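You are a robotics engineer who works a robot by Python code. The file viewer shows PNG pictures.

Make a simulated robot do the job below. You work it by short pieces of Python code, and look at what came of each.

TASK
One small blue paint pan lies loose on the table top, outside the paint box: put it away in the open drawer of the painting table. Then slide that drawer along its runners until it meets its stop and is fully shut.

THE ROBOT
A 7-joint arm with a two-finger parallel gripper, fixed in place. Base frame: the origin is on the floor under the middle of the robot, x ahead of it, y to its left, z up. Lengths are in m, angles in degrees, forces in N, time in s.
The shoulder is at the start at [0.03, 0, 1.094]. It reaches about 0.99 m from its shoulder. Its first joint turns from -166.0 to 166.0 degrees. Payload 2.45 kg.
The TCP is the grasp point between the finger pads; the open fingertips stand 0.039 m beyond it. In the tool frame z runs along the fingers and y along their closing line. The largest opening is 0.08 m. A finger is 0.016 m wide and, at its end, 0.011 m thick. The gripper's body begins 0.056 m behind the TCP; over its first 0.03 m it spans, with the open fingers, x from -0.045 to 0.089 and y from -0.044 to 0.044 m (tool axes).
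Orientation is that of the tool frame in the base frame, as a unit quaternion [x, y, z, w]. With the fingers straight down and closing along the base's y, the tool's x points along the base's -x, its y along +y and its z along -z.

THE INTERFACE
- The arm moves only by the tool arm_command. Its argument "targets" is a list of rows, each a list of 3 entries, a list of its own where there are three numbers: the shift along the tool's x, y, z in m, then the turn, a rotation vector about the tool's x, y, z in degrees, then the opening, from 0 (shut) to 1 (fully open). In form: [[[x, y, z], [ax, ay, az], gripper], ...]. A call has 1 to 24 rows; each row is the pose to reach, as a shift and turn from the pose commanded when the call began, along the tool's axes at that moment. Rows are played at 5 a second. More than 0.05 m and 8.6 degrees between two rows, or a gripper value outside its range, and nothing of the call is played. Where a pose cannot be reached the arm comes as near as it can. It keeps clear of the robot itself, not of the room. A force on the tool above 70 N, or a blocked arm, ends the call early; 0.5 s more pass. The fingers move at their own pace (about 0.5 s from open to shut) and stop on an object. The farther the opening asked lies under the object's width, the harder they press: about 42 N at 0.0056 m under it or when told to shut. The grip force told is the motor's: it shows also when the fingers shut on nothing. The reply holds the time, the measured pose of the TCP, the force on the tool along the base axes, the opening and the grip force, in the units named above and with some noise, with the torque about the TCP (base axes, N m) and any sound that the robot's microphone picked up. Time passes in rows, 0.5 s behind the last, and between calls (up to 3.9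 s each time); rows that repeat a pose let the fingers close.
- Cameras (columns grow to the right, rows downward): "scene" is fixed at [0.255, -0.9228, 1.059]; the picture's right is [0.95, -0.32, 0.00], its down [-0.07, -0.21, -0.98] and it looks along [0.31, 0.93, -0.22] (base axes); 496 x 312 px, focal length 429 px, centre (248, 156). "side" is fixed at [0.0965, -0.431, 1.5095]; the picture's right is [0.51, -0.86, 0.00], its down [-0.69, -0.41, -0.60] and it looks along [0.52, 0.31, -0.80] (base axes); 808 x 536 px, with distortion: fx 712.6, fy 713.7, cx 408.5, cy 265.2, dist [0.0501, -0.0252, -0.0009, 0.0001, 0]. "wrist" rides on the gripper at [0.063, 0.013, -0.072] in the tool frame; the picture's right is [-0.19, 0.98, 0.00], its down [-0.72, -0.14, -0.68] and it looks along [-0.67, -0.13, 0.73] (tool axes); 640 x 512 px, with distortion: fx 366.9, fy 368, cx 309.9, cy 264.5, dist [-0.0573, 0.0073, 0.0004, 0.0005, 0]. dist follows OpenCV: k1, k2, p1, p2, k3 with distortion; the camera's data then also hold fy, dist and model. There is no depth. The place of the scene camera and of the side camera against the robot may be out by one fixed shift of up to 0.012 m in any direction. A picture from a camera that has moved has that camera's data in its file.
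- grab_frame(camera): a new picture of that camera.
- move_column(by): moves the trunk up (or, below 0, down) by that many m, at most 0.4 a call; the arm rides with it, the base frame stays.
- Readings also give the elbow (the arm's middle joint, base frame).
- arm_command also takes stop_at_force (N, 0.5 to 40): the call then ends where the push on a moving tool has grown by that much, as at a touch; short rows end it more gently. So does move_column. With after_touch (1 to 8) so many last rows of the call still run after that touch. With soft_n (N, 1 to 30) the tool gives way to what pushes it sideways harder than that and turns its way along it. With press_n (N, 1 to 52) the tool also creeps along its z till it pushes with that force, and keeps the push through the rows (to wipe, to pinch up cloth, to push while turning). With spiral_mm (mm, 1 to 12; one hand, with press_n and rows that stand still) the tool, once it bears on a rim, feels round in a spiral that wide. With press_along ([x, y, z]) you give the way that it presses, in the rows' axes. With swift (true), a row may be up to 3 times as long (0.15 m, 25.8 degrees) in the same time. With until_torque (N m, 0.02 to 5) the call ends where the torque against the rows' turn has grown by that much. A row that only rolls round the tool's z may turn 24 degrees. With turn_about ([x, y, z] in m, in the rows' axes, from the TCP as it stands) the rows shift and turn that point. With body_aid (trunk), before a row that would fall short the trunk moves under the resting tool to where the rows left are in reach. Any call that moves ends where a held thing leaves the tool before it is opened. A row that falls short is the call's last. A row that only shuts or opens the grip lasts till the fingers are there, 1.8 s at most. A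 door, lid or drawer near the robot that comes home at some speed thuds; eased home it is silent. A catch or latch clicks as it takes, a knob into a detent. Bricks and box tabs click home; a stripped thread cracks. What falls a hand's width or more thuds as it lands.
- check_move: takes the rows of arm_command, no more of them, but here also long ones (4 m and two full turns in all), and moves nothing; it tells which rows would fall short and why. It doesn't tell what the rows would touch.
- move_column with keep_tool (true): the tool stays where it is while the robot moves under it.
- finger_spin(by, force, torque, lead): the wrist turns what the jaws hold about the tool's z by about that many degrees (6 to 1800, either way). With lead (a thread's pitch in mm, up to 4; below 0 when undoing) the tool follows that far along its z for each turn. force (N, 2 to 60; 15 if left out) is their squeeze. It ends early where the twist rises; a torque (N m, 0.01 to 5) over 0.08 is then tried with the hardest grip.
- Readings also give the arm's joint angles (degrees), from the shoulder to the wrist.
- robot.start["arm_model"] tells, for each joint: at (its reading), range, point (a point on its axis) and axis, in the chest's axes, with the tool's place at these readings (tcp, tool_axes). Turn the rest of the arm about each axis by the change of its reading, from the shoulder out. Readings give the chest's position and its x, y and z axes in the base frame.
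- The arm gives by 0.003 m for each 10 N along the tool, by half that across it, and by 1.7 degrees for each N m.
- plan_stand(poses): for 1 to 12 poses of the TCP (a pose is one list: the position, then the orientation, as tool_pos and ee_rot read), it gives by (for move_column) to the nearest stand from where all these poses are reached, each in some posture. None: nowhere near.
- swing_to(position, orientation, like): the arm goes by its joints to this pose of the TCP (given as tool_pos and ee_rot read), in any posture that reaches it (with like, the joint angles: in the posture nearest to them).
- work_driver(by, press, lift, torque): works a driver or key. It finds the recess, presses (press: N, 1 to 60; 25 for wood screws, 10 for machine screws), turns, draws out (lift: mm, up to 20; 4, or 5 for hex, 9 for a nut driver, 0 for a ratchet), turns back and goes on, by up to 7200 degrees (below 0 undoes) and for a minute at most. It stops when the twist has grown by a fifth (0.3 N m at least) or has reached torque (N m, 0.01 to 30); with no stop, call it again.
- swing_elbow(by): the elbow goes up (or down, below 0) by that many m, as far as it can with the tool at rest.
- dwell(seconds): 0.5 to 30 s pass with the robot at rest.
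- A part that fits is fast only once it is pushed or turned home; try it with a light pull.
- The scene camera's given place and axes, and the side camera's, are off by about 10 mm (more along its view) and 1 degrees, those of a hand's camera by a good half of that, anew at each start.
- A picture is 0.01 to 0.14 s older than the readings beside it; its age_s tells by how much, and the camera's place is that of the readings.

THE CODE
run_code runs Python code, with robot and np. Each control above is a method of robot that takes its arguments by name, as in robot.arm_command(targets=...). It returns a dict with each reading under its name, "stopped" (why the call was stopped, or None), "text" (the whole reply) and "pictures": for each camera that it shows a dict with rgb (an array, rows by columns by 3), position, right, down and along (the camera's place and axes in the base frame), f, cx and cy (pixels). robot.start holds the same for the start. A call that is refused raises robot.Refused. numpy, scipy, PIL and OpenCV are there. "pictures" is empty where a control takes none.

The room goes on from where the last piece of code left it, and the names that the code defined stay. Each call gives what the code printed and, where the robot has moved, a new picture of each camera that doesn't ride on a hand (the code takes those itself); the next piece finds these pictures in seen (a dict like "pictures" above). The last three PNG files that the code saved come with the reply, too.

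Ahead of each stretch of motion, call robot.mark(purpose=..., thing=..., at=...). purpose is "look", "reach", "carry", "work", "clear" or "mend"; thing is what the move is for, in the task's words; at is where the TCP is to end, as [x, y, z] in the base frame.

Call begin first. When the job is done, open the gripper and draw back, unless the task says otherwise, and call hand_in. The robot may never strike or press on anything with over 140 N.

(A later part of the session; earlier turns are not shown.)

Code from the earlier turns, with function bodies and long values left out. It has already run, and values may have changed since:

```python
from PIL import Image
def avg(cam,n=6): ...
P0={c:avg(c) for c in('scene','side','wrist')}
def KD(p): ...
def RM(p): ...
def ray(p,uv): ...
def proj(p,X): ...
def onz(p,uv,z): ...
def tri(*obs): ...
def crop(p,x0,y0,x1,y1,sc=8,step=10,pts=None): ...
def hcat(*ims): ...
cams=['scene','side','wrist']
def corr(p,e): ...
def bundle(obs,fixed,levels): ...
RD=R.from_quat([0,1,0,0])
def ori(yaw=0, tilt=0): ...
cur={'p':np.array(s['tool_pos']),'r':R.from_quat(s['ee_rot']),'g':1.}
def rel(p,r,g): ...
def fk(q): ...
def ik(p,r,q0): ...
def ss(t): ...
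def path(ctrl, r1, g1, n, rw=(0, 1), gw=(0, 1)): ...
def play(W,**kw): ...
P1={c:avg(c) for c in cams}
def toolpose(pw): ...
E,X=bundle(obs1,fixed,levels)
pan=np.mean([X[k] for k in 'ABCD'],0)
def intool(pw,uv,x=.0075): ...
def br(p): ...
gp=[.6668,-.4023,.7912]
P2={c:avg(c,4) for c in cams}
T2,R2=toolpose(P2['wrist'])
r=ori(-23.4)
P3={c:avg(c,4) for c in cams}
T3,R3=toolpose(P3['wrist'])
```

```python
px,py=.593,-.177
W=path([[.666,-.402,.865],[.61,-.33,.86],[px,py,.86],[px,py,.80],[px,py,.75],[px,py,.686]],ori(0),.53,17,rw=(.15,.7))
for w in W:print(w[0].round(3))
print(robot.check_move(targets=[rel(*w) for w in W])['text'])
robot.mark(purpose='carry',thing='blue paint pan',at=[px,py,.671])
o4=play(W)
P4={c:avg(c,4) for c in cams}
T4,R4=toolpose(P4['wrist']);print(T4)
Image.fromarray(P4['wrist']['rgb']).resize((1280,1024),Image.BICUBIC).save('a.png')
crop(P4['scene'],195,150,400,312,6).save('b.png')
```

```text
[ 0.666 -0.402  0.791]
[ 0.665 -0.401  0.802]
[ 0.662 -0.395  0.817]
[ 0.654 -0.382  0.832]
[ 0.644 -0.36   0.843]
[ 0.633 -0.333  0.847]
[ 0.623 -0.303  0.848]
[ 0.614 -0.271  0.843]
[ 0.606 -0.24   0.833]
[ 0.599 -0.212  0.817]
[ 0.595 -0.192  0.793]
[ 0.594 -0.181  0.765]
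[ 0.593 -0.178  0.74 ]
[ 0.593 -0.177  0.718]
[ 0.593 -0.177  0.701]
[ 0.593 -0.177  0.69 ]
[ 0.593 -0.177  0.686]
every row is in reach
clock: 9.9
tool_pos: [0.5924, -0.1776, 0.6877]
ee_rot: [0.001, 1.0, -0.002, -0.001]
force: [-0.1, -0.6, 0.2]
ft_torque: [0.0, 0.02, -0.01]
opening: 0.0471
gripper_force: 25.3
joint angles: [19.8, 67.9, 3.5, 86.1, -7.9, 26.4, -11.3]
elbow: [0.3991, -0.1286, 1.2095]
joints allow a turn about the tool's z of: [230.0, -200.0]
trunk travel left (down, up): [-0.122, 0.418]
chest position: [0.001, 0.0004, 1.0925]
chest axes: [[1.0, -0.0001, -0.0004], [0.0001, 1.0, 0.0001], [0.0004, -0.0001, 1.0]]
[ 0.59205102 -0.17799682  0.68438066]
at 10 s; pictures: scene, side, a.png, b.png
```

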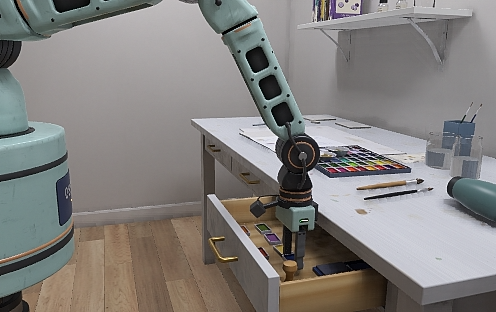

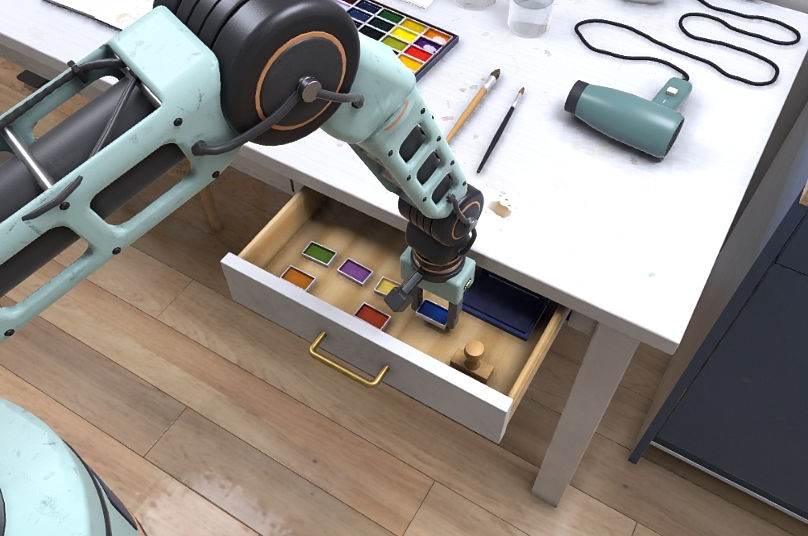

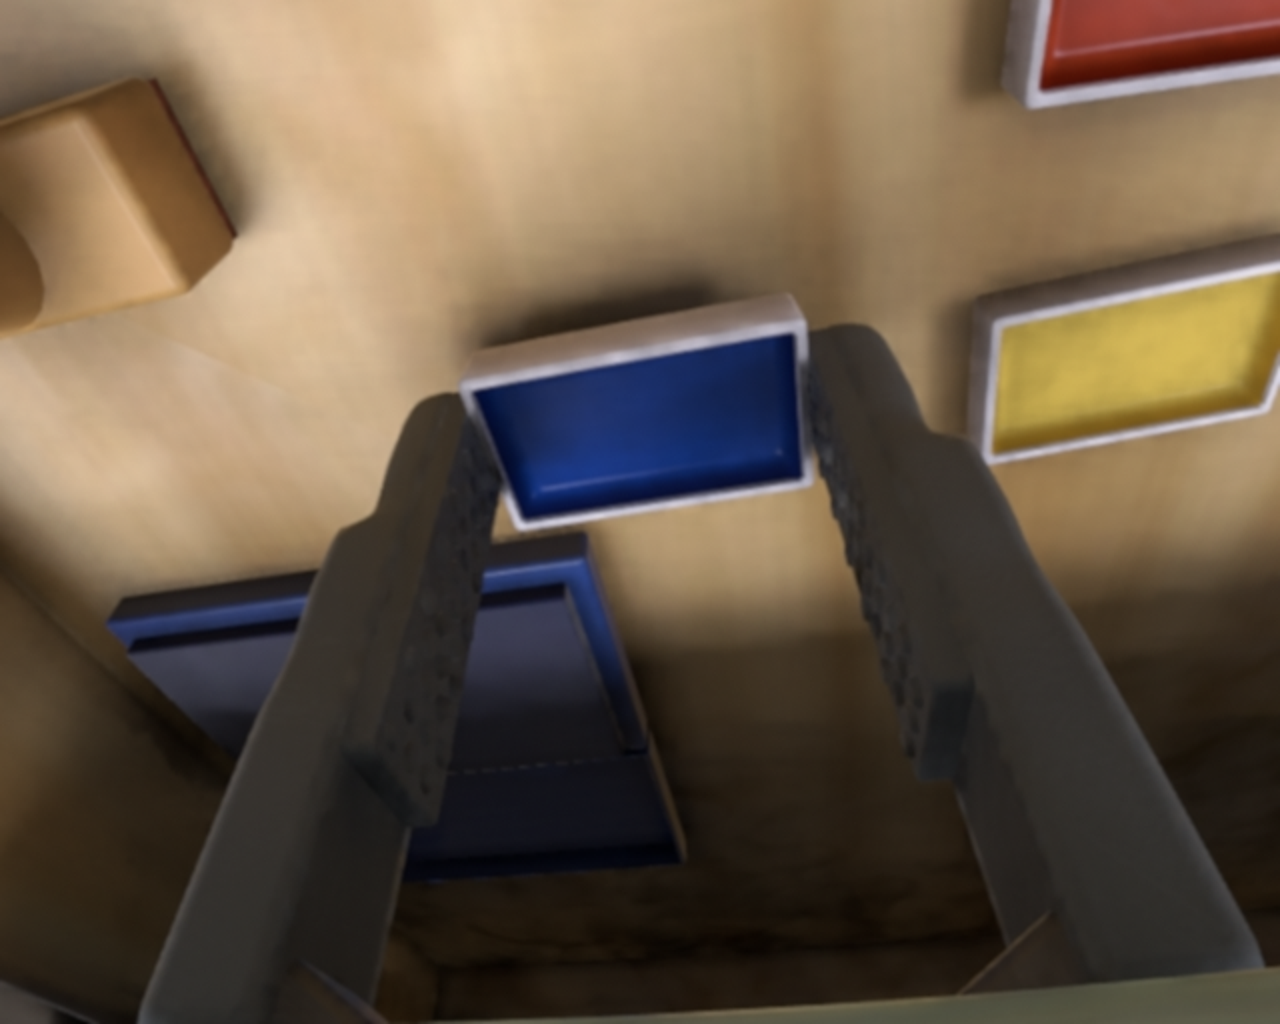

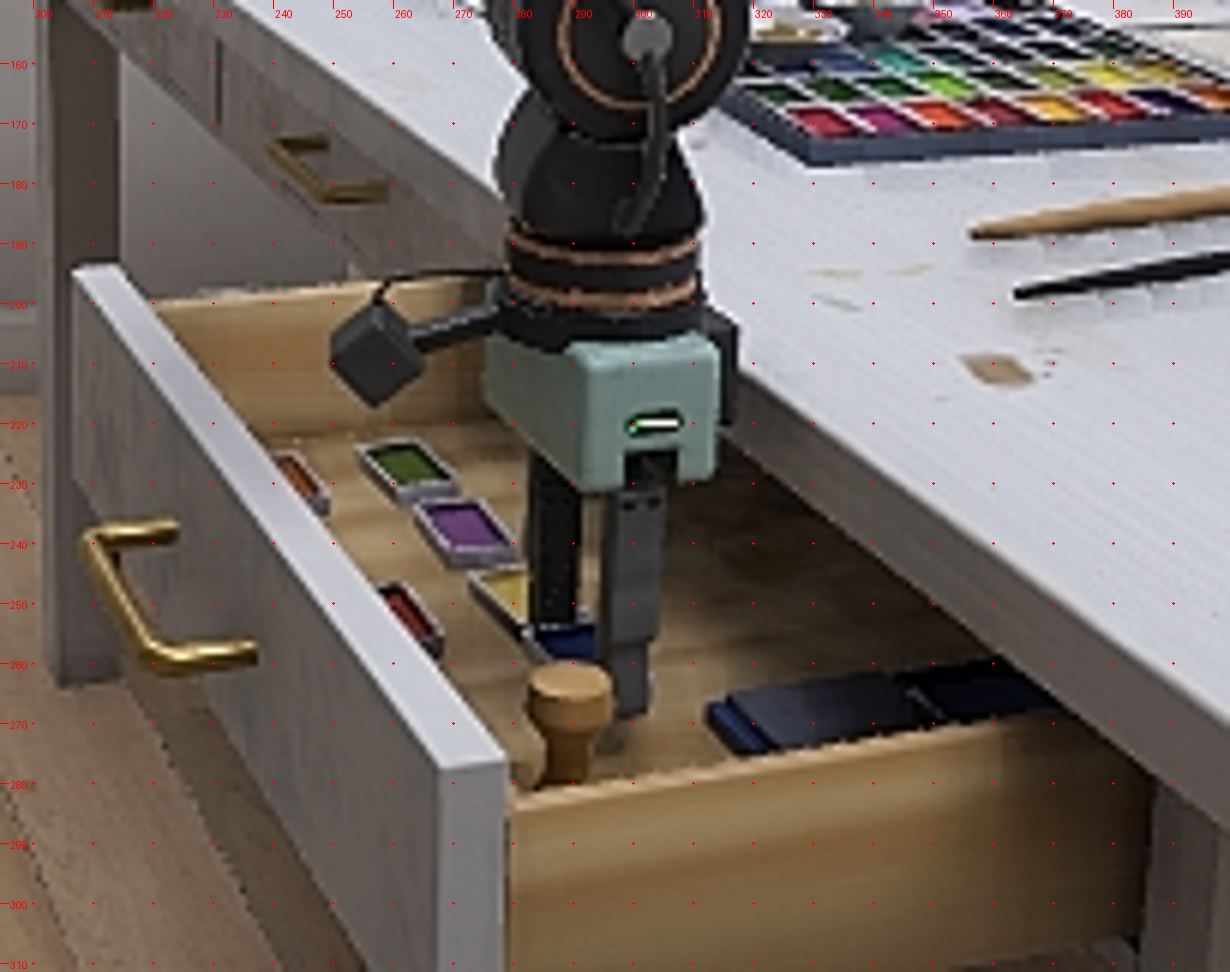

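```python
robot.mark(purpose='carry',thing='blue paint pan',at=[px,py,.671])
o5=play([(np.array([px,py,z]),ori(0),.53) for z in(.682,.678,.675,.673,.6715,.670,.669,.668)],stop_at_force=2.5)
P5={c:avg(c,4) for c in cams}
T5,R5=toolpose(P5['wrist']);print(T5)
Image.fromarray(P5['wrist']['rgb']).resize((1280,1024),Image.BICUBIC).save('a.png')
```

```text
clock: 11.7
tool_pos: [0.5947, -0.177, 0.6733]
ee_rot: [0.001, 1.0, -0.002, -0.001]
force: [0.3, -0.2, 1.6]
ft_torque: [0.02, -0.02, 0.02]
opening: 0.0471
gripper_force: 25.8
joint angles: [19.7, 69.7, 3.4, 84.9, -7.9, 25.7, -11.2]
elbow: [0.4005, -0.1314, 1.1976]
joints allow a turn about the tool's z of: [230.0, -200.0]
trunk travel left (down, up): [-0.122, 0.418]
chest position: [0.0009, 0.0005, 1.0925]
chest axes: [[1.0, -0.0001, -0.0002], [0.0001, 1.0, 0.0], [0.0002, 0.0, 1.0]]
stopped in row 7: the force on the tool changed by as much as was asked; the commanded pose now lies on the row's line, as far along as the tool got
[ 0.59299783 -0.1773342   0.67218745]
at 12 s; pictures: scene, side, a.png
```

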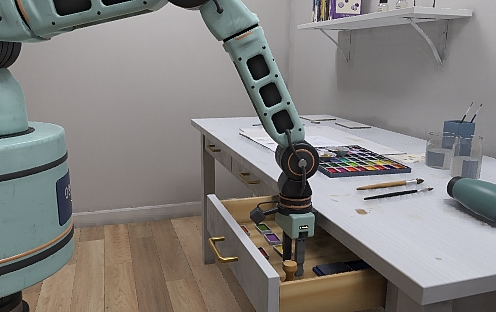

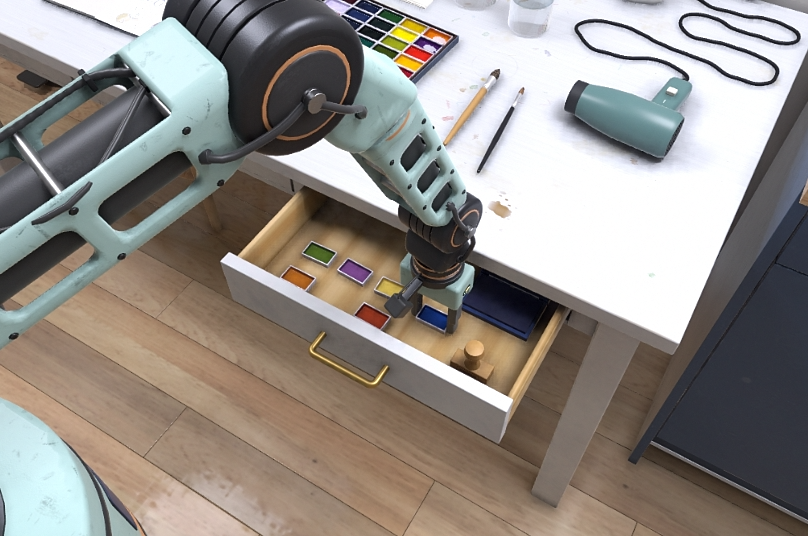

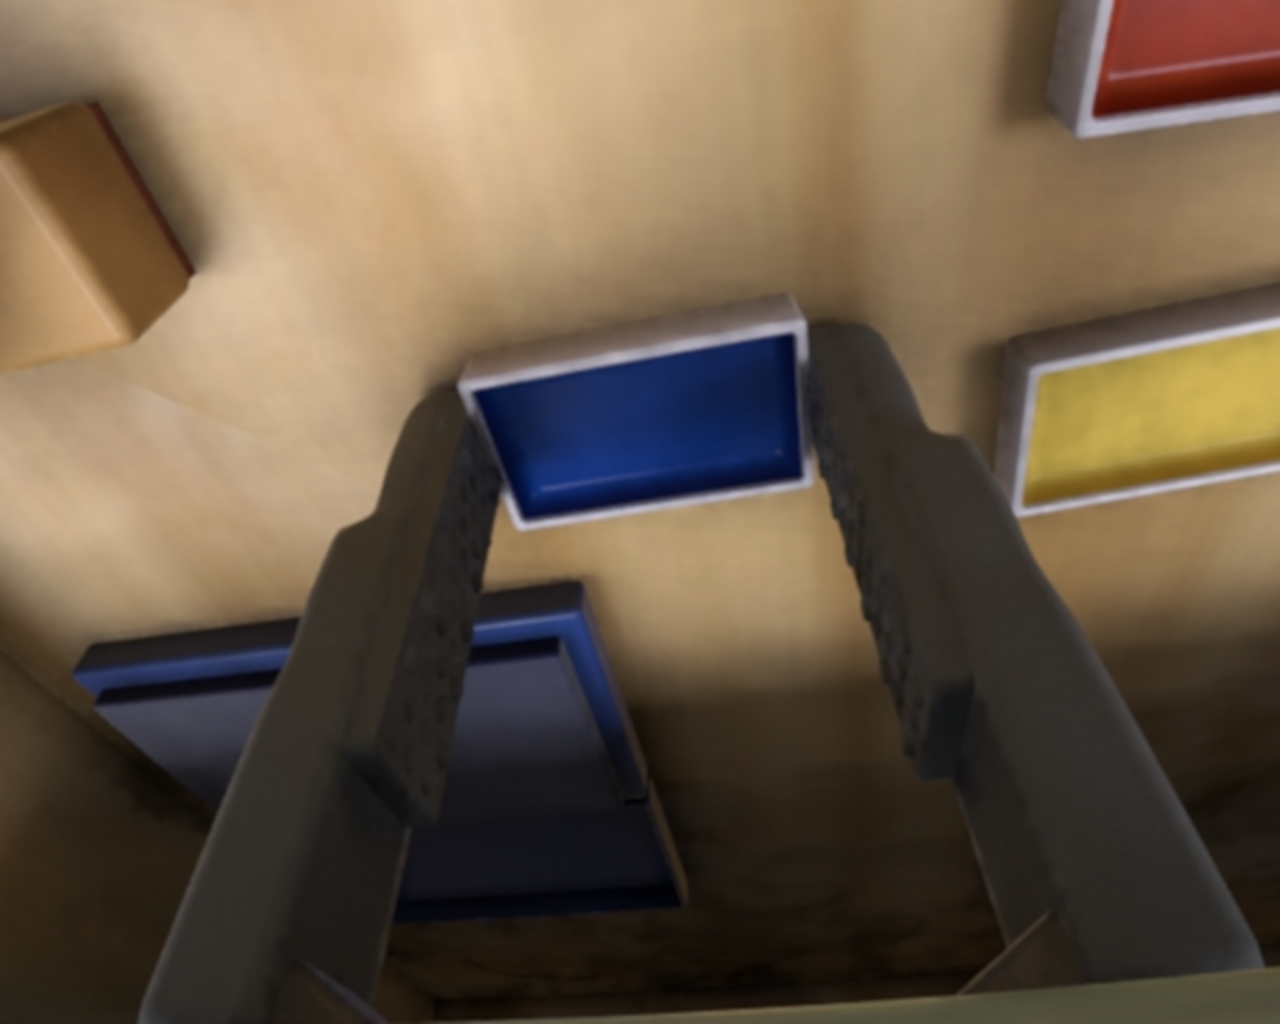

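```python
cur.update(p=np.array([px,py,.6718]),r=ori(0),g=.53)
def hand_pts(g):
    w=.08*g;tip=.039-.31*(.08-w);Pn=[]
    for sy in(-1,1):
        Pn+=[(x,sy*y,z) for x in(-.008,0,.008) for y in(w/2,w/2+.012) for z in np.linspace(-.056,tip,30)]
    Pn+=[(x,y,z) for x in np.linspace(-.045,.089,14) for y in(-.044,0,.044) for z in(-.056,-.07,-.09)]
    Pn+=[(x,y,z) for x in(-.045,.045) for y in(-.044,0,.044) for z in np.linspace(-.24,-.09,10)]
    return np.array(Pn)
def boxes(dx=0):
    return dict(top=([.649,-.48,.729],[1.2,1.2,.757]),front=([.4775+dx,-.338,.631],[.504+dx,.098,.724]),bar=([.44+dx,-.175,.673],[.45+dx,-.065,.683]),stamp=([.534+dx,-.275,.64],[.564+dx,-.245,.701]))
def clear(W,dx=0):
    for p,r,g in W:
        Q=r.apply(hand_pts(g))+p
        print(np.round(p,3),round((r*RD.inv()).magnitude()*57.3),{k:round(float(np.linalg.norm(np.maximum(0,np.maximum(np.array(a)-Q,Q-np.array(b))),axis=1).min())*1000) for k,(a,b) in boxes(dx).items()})
TL=68;G=.69;yc=-.12
pre=np.array([.430,yc,.713])
cur['g']=G
Wrel=[(cur['p']+[0,0,.0003],ori(0),G),(cur['p']+[0,0,.0006],ori(0),G)]
Wout=path([[px,py,.76],[px,py,.83],[.50,-.14,.82],[.41,yc,.82],[.415,yc,.75],pre],ori(0,TL),G,20,rw=(.2,.92))
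cur['g']=.53
clear(Wout)
clear([(np.array([.4458+.219,yc,.704]),ori(0,TL),G)],.219)
print(robot.check_move(targets=[rel(*w) for w in Wout+[([.4458,yc,.704],ori(0,TL),G),([.56,yc,.704],ori(0,TL),G),([.675,yc,.704],ori(0,TL),G)]])['text'])
q=np.array(o5['joint angles'])
for w in Wout[3::4]+[(np.array([.665,yc,.704]),ori(0,TL),G)]:
    q,e=ik(w[0],w[1],q);print(q,e,fk(q)[2][[3,5]].round(3).tolist())
```

```text
[ 0.593 -0.177  0.674] 0 {'top': 11, 'front': 6, 'bar': 72, 'stamp': 35}
[ 0.593 -0.177  0.681] 0 {'top': 11, 'front': 13, 'bar': 77, 'stamp': 35}
[ 0.593 -0.177  0.692] 0 {'top': 11, 'front': 24, 'bar': 85, 'stamp': 35}
[ 0.592 -0.177  0.707] 0 {'top': 13, 'front': 39, 'bar': 96, 'stamp': 35}
[ 0.591 -0.176  0.725] 1 {'top': 28, 'front': 55, 'bar': 109, 'stamp': 35}
[ 0.587 -0.175  0.744] 4 {'top': 50, 'front': 71, 'bar': 121, 'stamp': 37}
[ 0.58  -0.172  0.765] 8 {'top': 57, 'front': 73, 'bar': 130, 'stamp': 48}
[ 0.566 -0.167  0.784] 13 {'top': 68, 'front': 67, 'bar': 134, 'stamp': 63}
[ 0.547 -0.161  0.797] 19 {'top': 86, 'front': 61, 'bar': 129, 'stamp': 78}
[ 0.524 -0.153  0.805] 26 {'top': 107, 'front': 55, 'bar': 120, 'stamp': 89}
[ 0.5   -0.145  0.806] 33 {'top': 128, 'front': 52, 'bar': 110, 'stamp': 99}
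[ 0.477 -0.138  0.803] 40 {'top': 149, 'front': 49, 'bar': 99, 'stamp': 108}
[ 0.455 -0.131  0.794] 46 {'top': 167, 'front': 43, 'bar': 87, 'stamp': 117}
[ 0.438 -0.126  0.781] 53 {'top': 181, 'front': 37, 'bar': 73, 'stamp': 123}
[ 0.428 -0.123  0.764] 58 {'top': 190, 'front': 32, 'bar': 58, 'stamp': 124}
[ 0.424 -0.121  0.747] 63 {'top': 194, 'front': 27, 'bar': 43, 'stamp': 122}
[ 0.425 -0.12   0.733] 66 {'top': 193, 'front': 21, 'bar': 30, 'stamp': 118}
[ 0.427 -0.12   0.722] 68 {'top': 190, 'front': 19, 'bar': 20, 'stamp': 115}
[ 0.429 -0.12   0.715] 68 {'top': 189, 'front': 16, 'bar': 14, 'stamp': 113}
[ 0.43  -0.12   0.713] 68 {'top': 188, 'front': 15, 'bar': 12, 'stamp': 112}
[ 0.665 -0.12   0.704] 68 {'top': 9, 'front': 0, 'bar': 10, 'stamp': 102}
every row is in reach
[ 20.2  65.3   3.9  87.9  -7.8  27.  -11.6] [ 0. -0. -0. -0.  0. -0.] [[0.393, -0.13, 1.227], [0.593, -0.176, 0.911]]
[ 24.8  51.8   7.5 106.6  -8.   10.  -13. ] [ 0. -0. -0.  0.  0. -0.] [[0.344, -0.139, 1.313], [0.521, -0.167, 0.982]]
[ 34.7  48.8  11.6 135.4 -15.4 -39.8 -14.7] [ 0. -0.  0.  0.  0.  0.] [[0.307, -0.181, 1.331], [0.347, -0.138, 0.959]]
[ 42.1  72.5   9.5 138.5 -29.2 -83.7 -25.5] [ 0. -0.  0.  0.  0.  0.] [[0.331, -0.262, 1.178], [0.243, -0.121, 0.84]]
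[ 42.3  80.4   8.8 132.3 -32.8 -89.3 -26.6] [ 0. -0.  0.  0.  0. -0.] [[0.335, -0.269, 1.122], [0.241, -0.12, 0.789]]
[ 32.2  78.9  19.1 101.  -20.2 -59.6 -18.7] [-0.  0.  0. -0. -0. -0.] [[0.38, -0.204, 1.134], [0.476, -0.12, 0.78]]
at 12 s; pictures: scene, side
```

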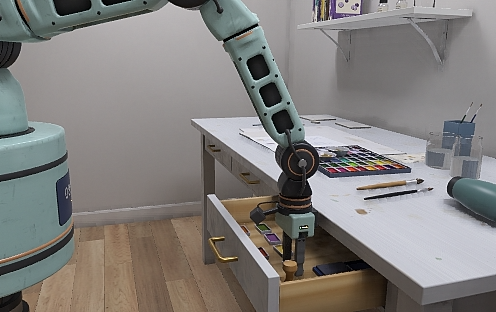

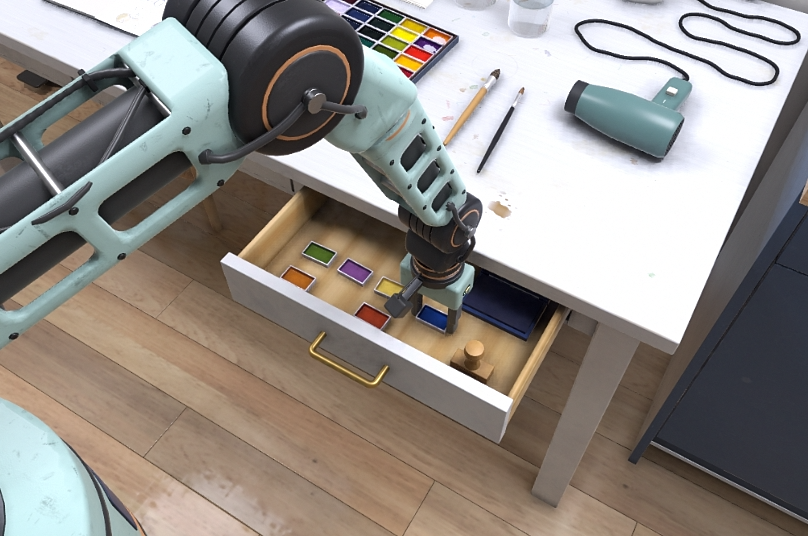

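```python
robot.mark(purpose='clear',thing='blue paint pan',at=cur['p'].tolist())
o6=play([(cur['p'].copy(),cur['r'],G)])
if o6['opening']>.051 and not o6['stopped']:
    robot.mark(purpose='reach',thing='open drawer',at=pre.tolist())
    o7=play(Wout)
    P7={c:avg(c,4) for c in cams}
    T7,R7=toolpose(P7['wrist']);print(T7)
    Image.fromarray(P7['wrist']['rgb']).resize((1280,1024),Image.BICUBIC).save('a.png')
    crop(P7['scene'],120,150,340,312,6).save('b.png')
```

```text
clock: 12.5
tool_pos: [0.5935, -0.1791, 0.6739]
ee_rot: [0.001, 1.0, -0.001, -0.001]
force: [-1.1, -1.2, 5.7]
mean force: [-0.52, -0.84, 3.57]
ft_torque: [0.09, 0.0, 0.0]
opening: 0.0548
gripper_force: 0.0
joint angles: [19.9, 69.5, 3.5, 84.9, -7.9, 25.9, -11.4]
elbow: [0.399, -0.1309, 1.1975]
joints allow a turn about the tool's z of: [230.0, -200.0]
trunk travel left (down, up): [-0.122, 0.418]
chest position: [0.0008, 0.0006, 1.0926]
chest axes: [[1.0, -0.0001, -0.0001], [0.0001, 1.0, -0.0001], [0.0001, 0.0001, 1.0]]
clock: 16.9
tool_pos: [0.4303, -0.1205, 0.7158]
ee_rot: [-0.001, 0.83, 0.0, 0.558]
force: [0.2, -0.2, -0.3]
ft_torque: [0.02, 0.02, 0.02]
opening: 0.0557
gripper_force: 0.1
joint angles: [42.4, 80.2, 9.0, 132.5, -32.7, -89.1, -26.9]
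elbow: [0.3358, -0.2671, 1.1242]
joints allow a turn about the tool's z of: [270.0, -250.0]
trunk travel left (down, up): [-0.122, 0.418]
chest position: [0.0009, 0.0004, 1.0926]
chest axes: [[1.0, -0.0001, -0.0003], [0.0001, 1.0, 0.0001], [0.0003, -0.0001, 1.0]]
[ 0.42955823 -0.12053195  0.71360075]
at 17 s; pictures: scene, side, a.png, b.png
```

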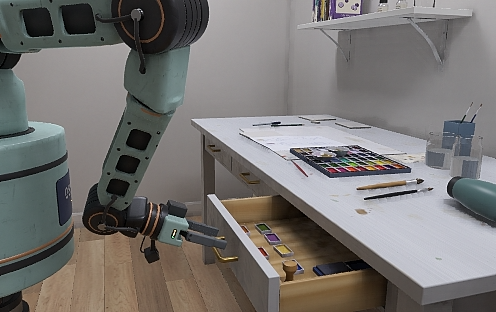

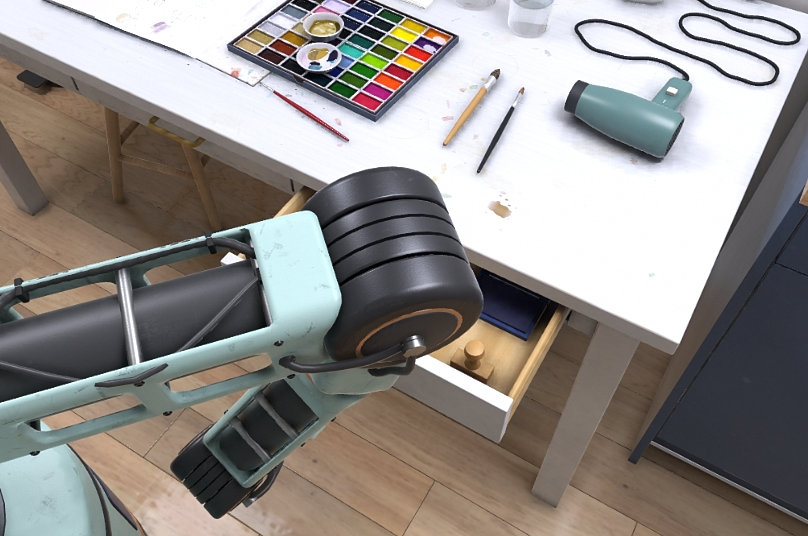

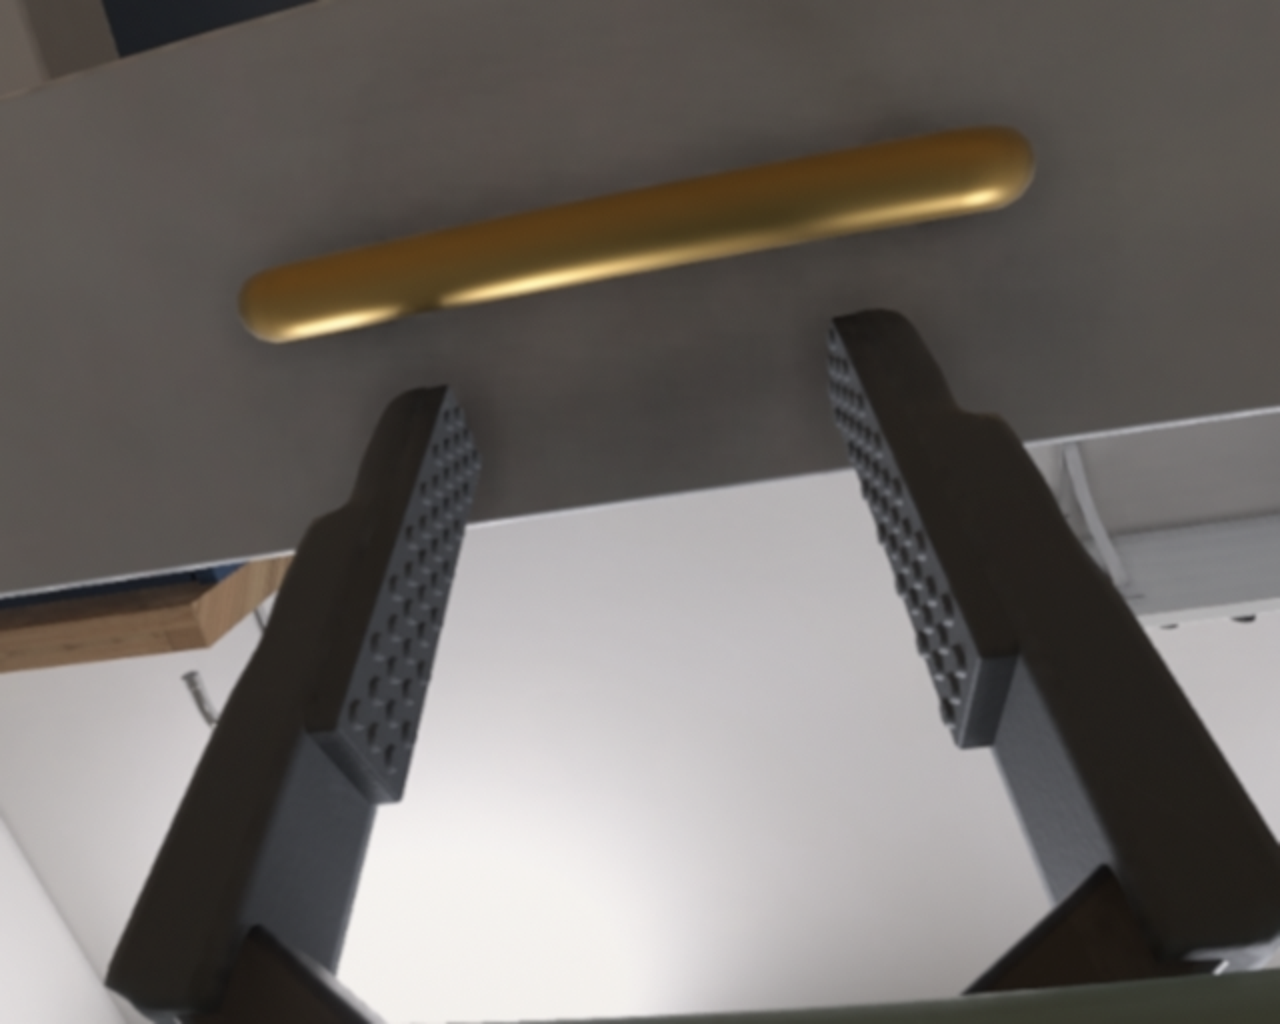

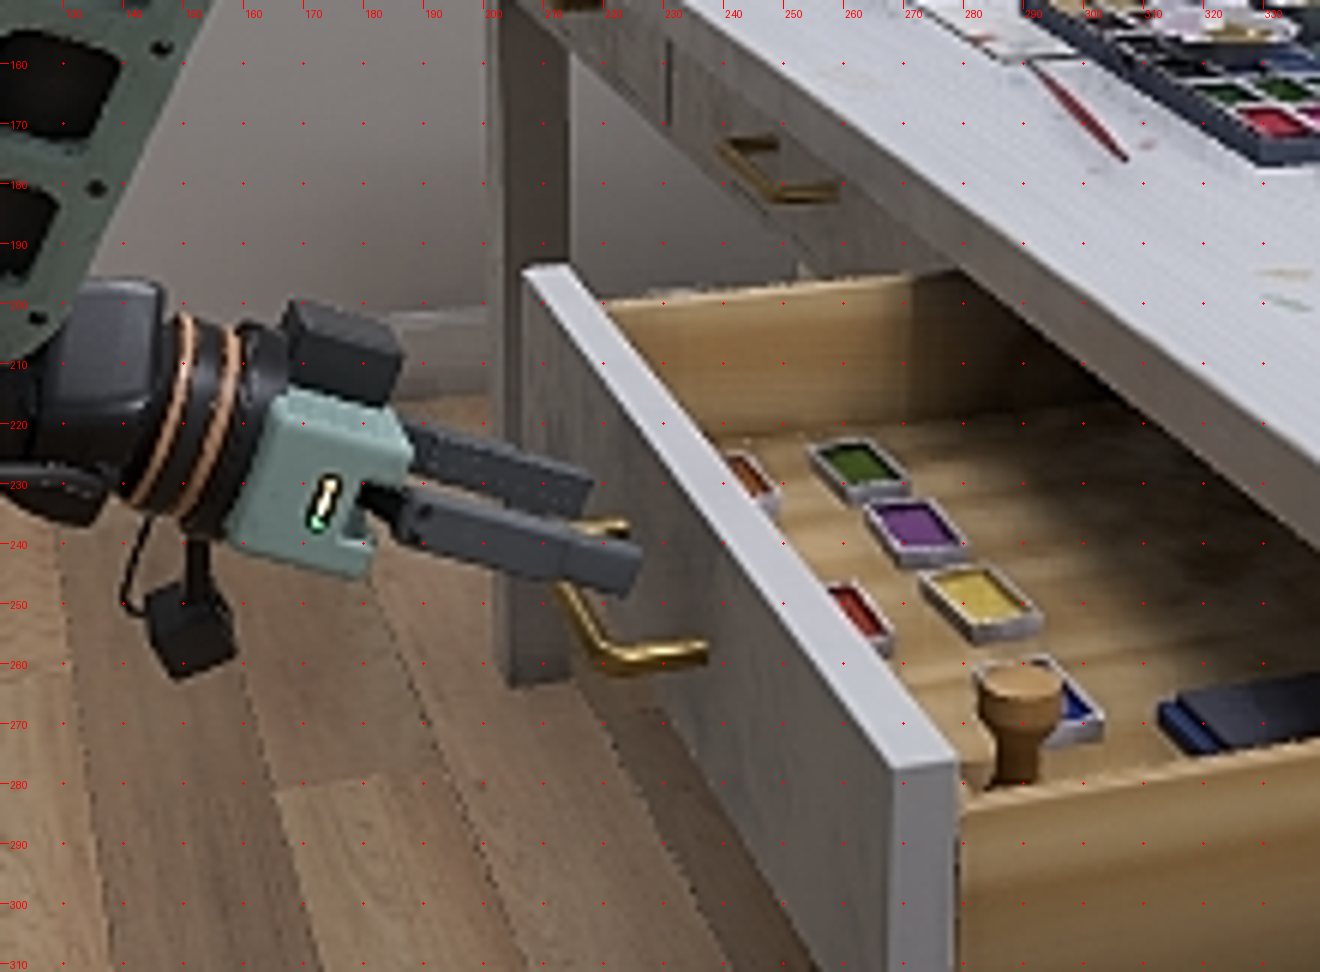

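```python
zp=.703
W=[]
for k in range(1,23):
    x=.430+(.646-.430)*float(ss(k/22));z=.713+(zp-.713)*min(1,(x-.430)/.014)
    W.append((np.array([x,yc,z]),ori(0,TL),G))
robot.mark(purpose='work',thing='open drawer',at=[.665,yc,zp])
o8=play(W)
P8={c:avg(c,4) for c in cams}
T8,R8=toolpose(P8['wrist']);print(T8)
Image.fromarray(P8['wrist']['rgb']).save('a.png')
crop(P8['scene'],220,150,440,312,6).save('b.png')
```

```text
clock: 21.6
tool_pos: [0.6464, -0.1206, 0.7049]
ee_rot: [0.0, 0.83, -0.001, 0.558]
force: [-2.6, -0.2, 1.1]
ft_torque: [-0.03, -0.03, -0.04]
opening: 0.0552
gripper_force: 0.1
joint angles: [32.8, 78.4, 18.5, 104.1, -20.5, -61.9, -19.1]
elbow: [0.3802, -0.2092, 1.138]
joints allow a turn about the tool's z of: [260.0, -250.0]
trunk travel left (down, up): [-0.122, 0.418]
chest position: [0.0008, 0.0, 1.0953]
chest axes: [[1.0, -0.0001, -0.0002], [0.0001, 1.0, 0.0], [0.0002, 0.0, 1.0]]
[ 0.64479395 -0.12080809  0.70315845]
at 22 s; pictures: scene, side, a.png, b.png
```

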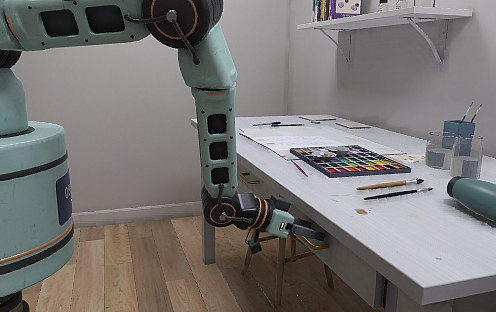

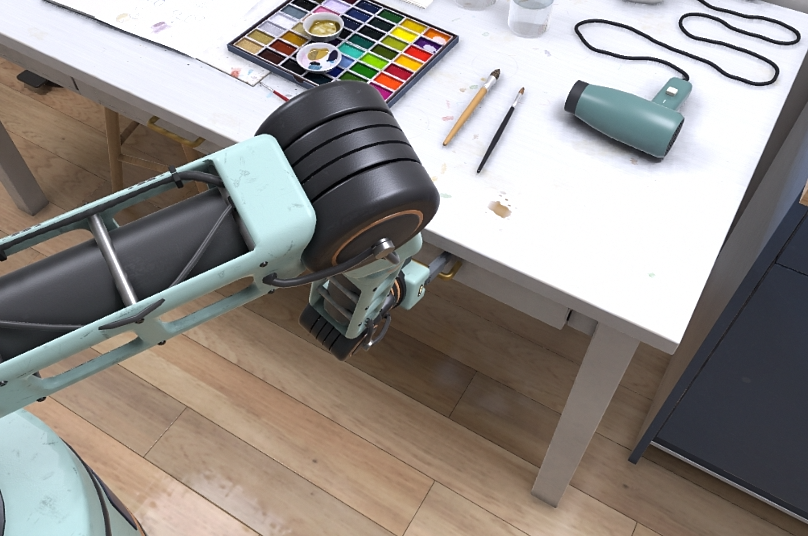

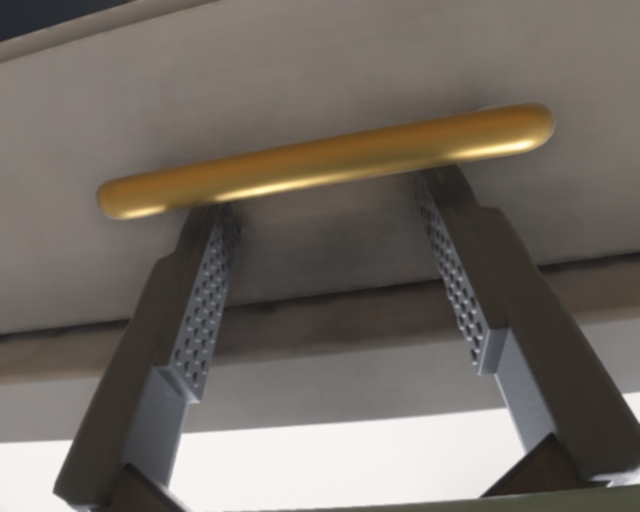

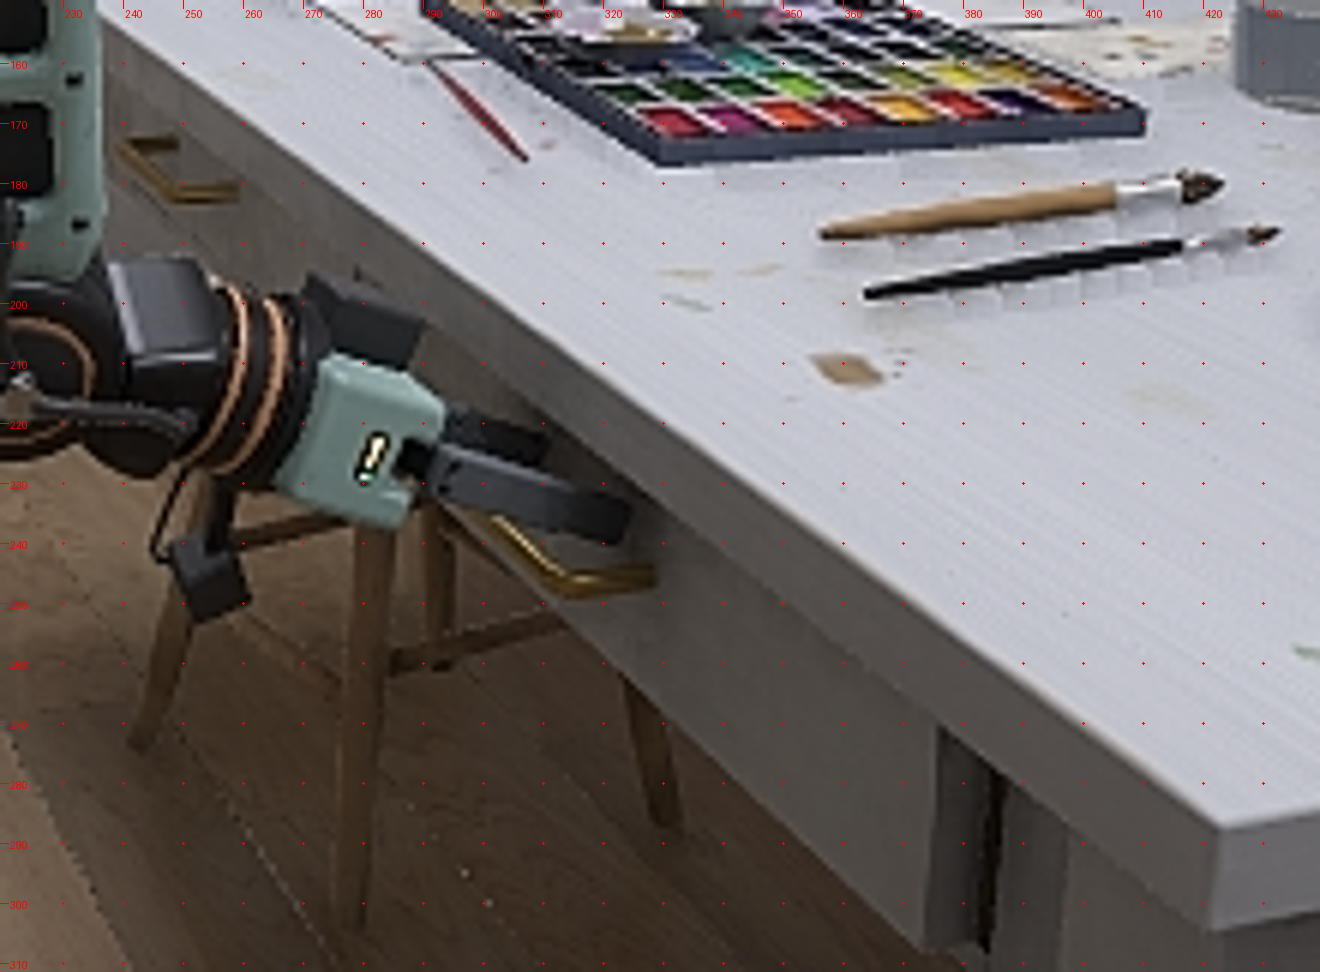

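```python
robot.mark(purpose='work',thing='open drawer',at=[.666,yc,zp])
o9=play([(np.array([x,yc,zp]),ori(0,TL),G) for x in(.650,.654,.658,.661,.664,.666,.668,.670,.672,.674,.676)],stop_at_force=12)
P9={c:avg(c,4) for c in cams}
T9,R9=toolpose(P9['wrist']);print(T9)
Image.fromarray(P9['wrist']['rgb']).save('a.png')
crop(br(P9['scene']),220,150,440,312,6).save('b.png')
crop(P9['side'],400,230,660,380,5).save('c.png')
```

```text
clock: 24.1
tool_pos: [0.6663, -0.1207, 0.7022]
ee_rot: [0.0, 0.83, 0.0, 0.558]
force: [-2.7, 0.2, 1.0]
ft_torque: [-0.02, -0.01, -0.01]
opening: 0.0552
gripper_force: 0.0
joint angles: [32.3, 79.1, 19.4, 100.8, -20.0, -59.2, -19.2]
elbow: [0.3798, -0.2038, 1.1332]
joints allow a turn about the tool's z of: [260.0, -250.0]
trunk travel left (down, up): [-0.123, 0.417]
chest position: [0.001, 0.0, 1.0952]
chest axes: [[1.0, -0.0001, -0.0001], [0.0001, 1.0, 0.0], [0.0001, 0.0, 1.0]]
stopped in row 10: the force on the tool changed by as much as was asked; the commanded pose now lies on the row's line, as far along as the tool got
[ 0.6657426  -0.12086038  0.70183386]
at 24 s; pictures: scene, side, a.png, b.png, c.png
```

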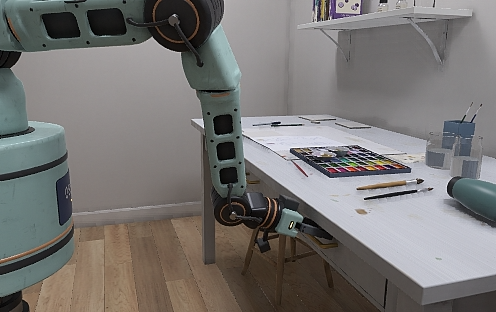

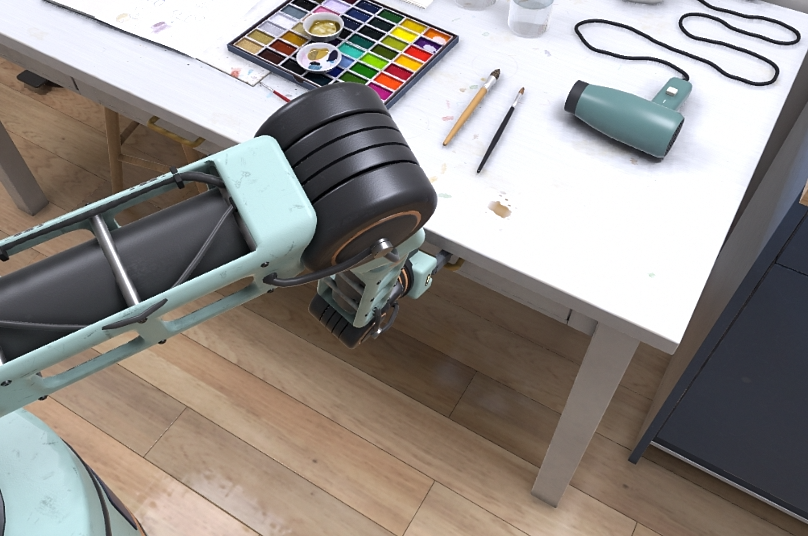

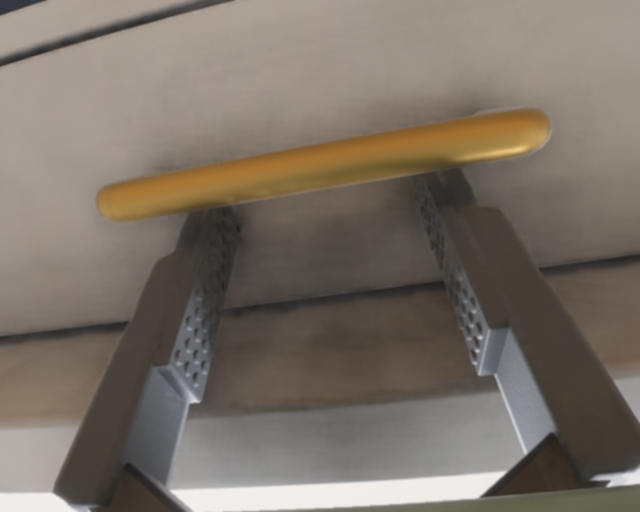

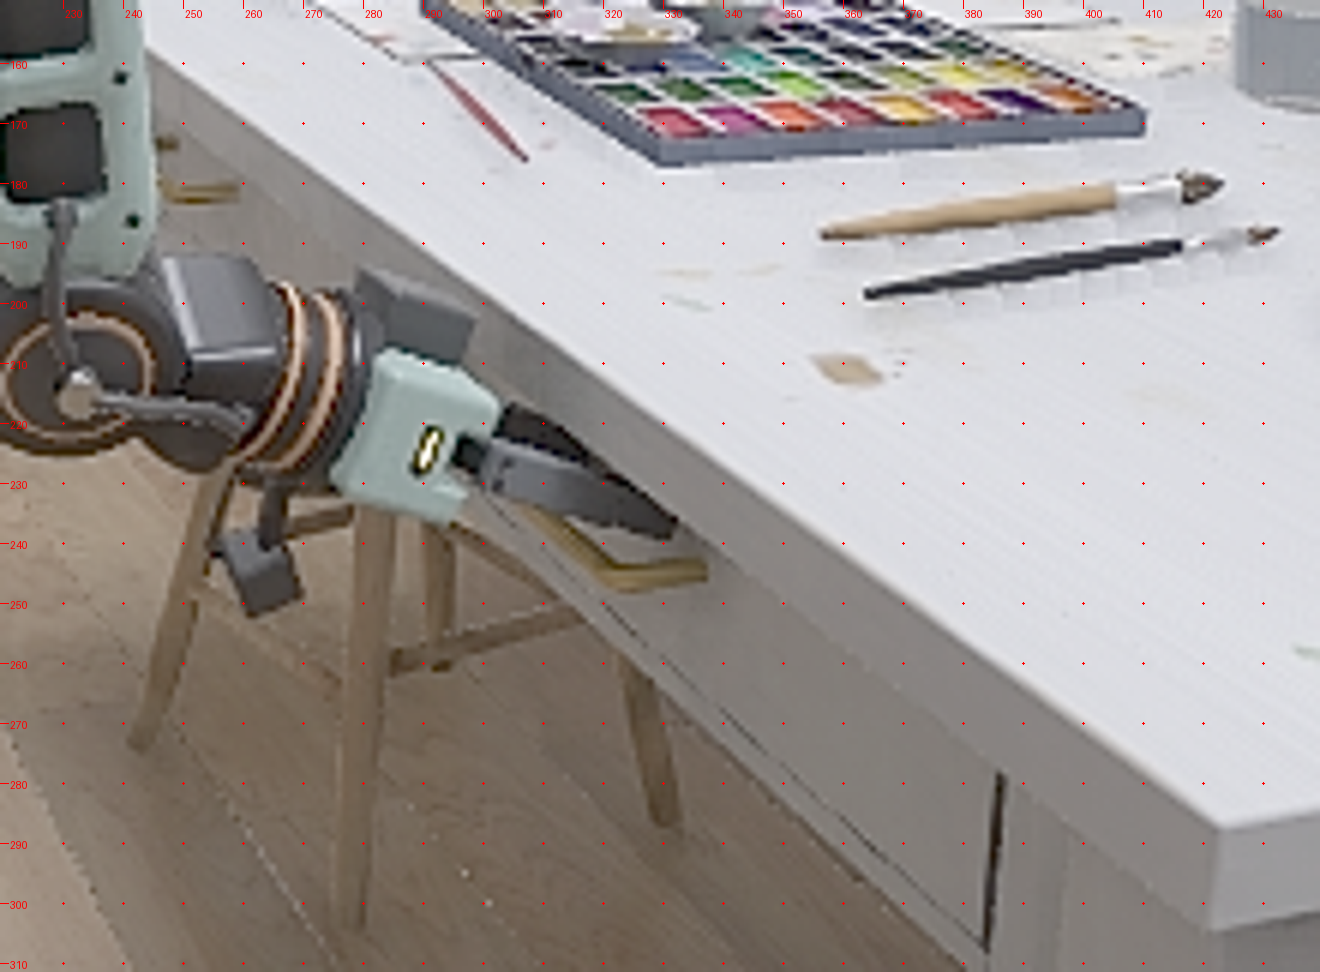

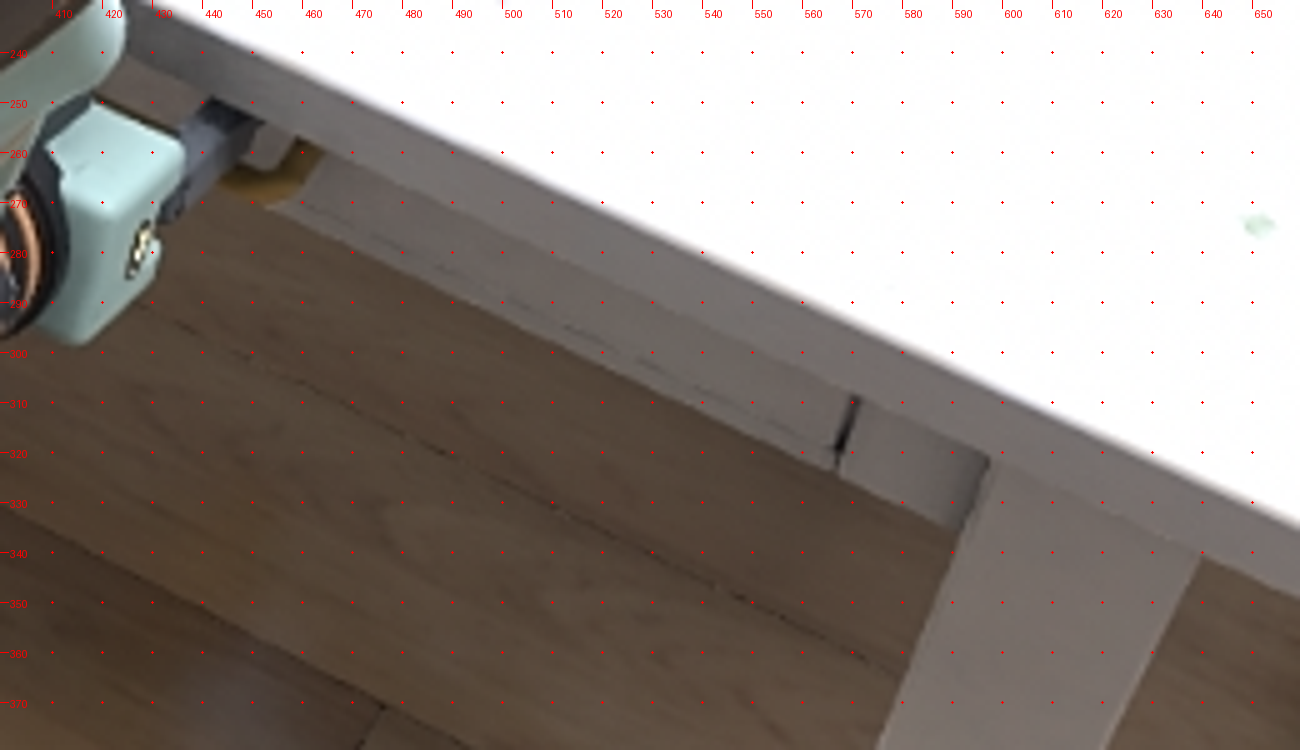

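```python
cur.update(p=np.array([.666,yc,zp]),r=ori(0,TL),g=G)
end=[.53,yc,.755]
robot.mark(purpose='clear',thing='drawer',at=end)
o10=play(path([[.60,yc,.715],end],ori(0,TL),1.,9,gw=(.35,.85)))
PF={c:avg(c,6) for c in cams}
CF={c:corr(PF[c],E[c]) for c in cams}
exp=[[.664,-.0703,.678],[.664,-.1683,.678]]
crop(br(PF['scene']),220,150,440,312,6,pts=proj(CF['scene'],exp)).save('b.png')
crop(PF['side'],360,200,660,380,4,pts=proj(CF['side'],exp)).save('c.png')
crop(PF['wrist'],0,0,640,512,2,1000,pts=proj(CF['wrist'],exp)).save('a.png')
```

```text
clock: 26.3
tool_pos: [0.5317, -0.1184, 0.7563]
ee_rot: [-0.001, 0.829, -0.002, 0.559]
force: [0.1, 1.1, -0.1]
ft_torque: [0.0, 0.02, -0.01]
opening: 0.0785
gripper_force: 0.1
joint angles: [39.0, 71.1, 16.5, 126.1, -23.9, -74.9, -22.9]
elbow: [0.3446, -0.2401, 1.1905]
joints allow a turn about the tool's z of: [280.0, -260.0]
trunk travel left (down, up): [-0.123, 0.417]
chest position: [0.0009, 0.0, 1.0956]
chest axes: [[1.0, -0.0001, -0.0003], [0.0001, 1.0, 0.0], [0.0003, 0.0, 1.0]]
at 26 s; pictures: scene, side, b.png, c.png, a.png
```

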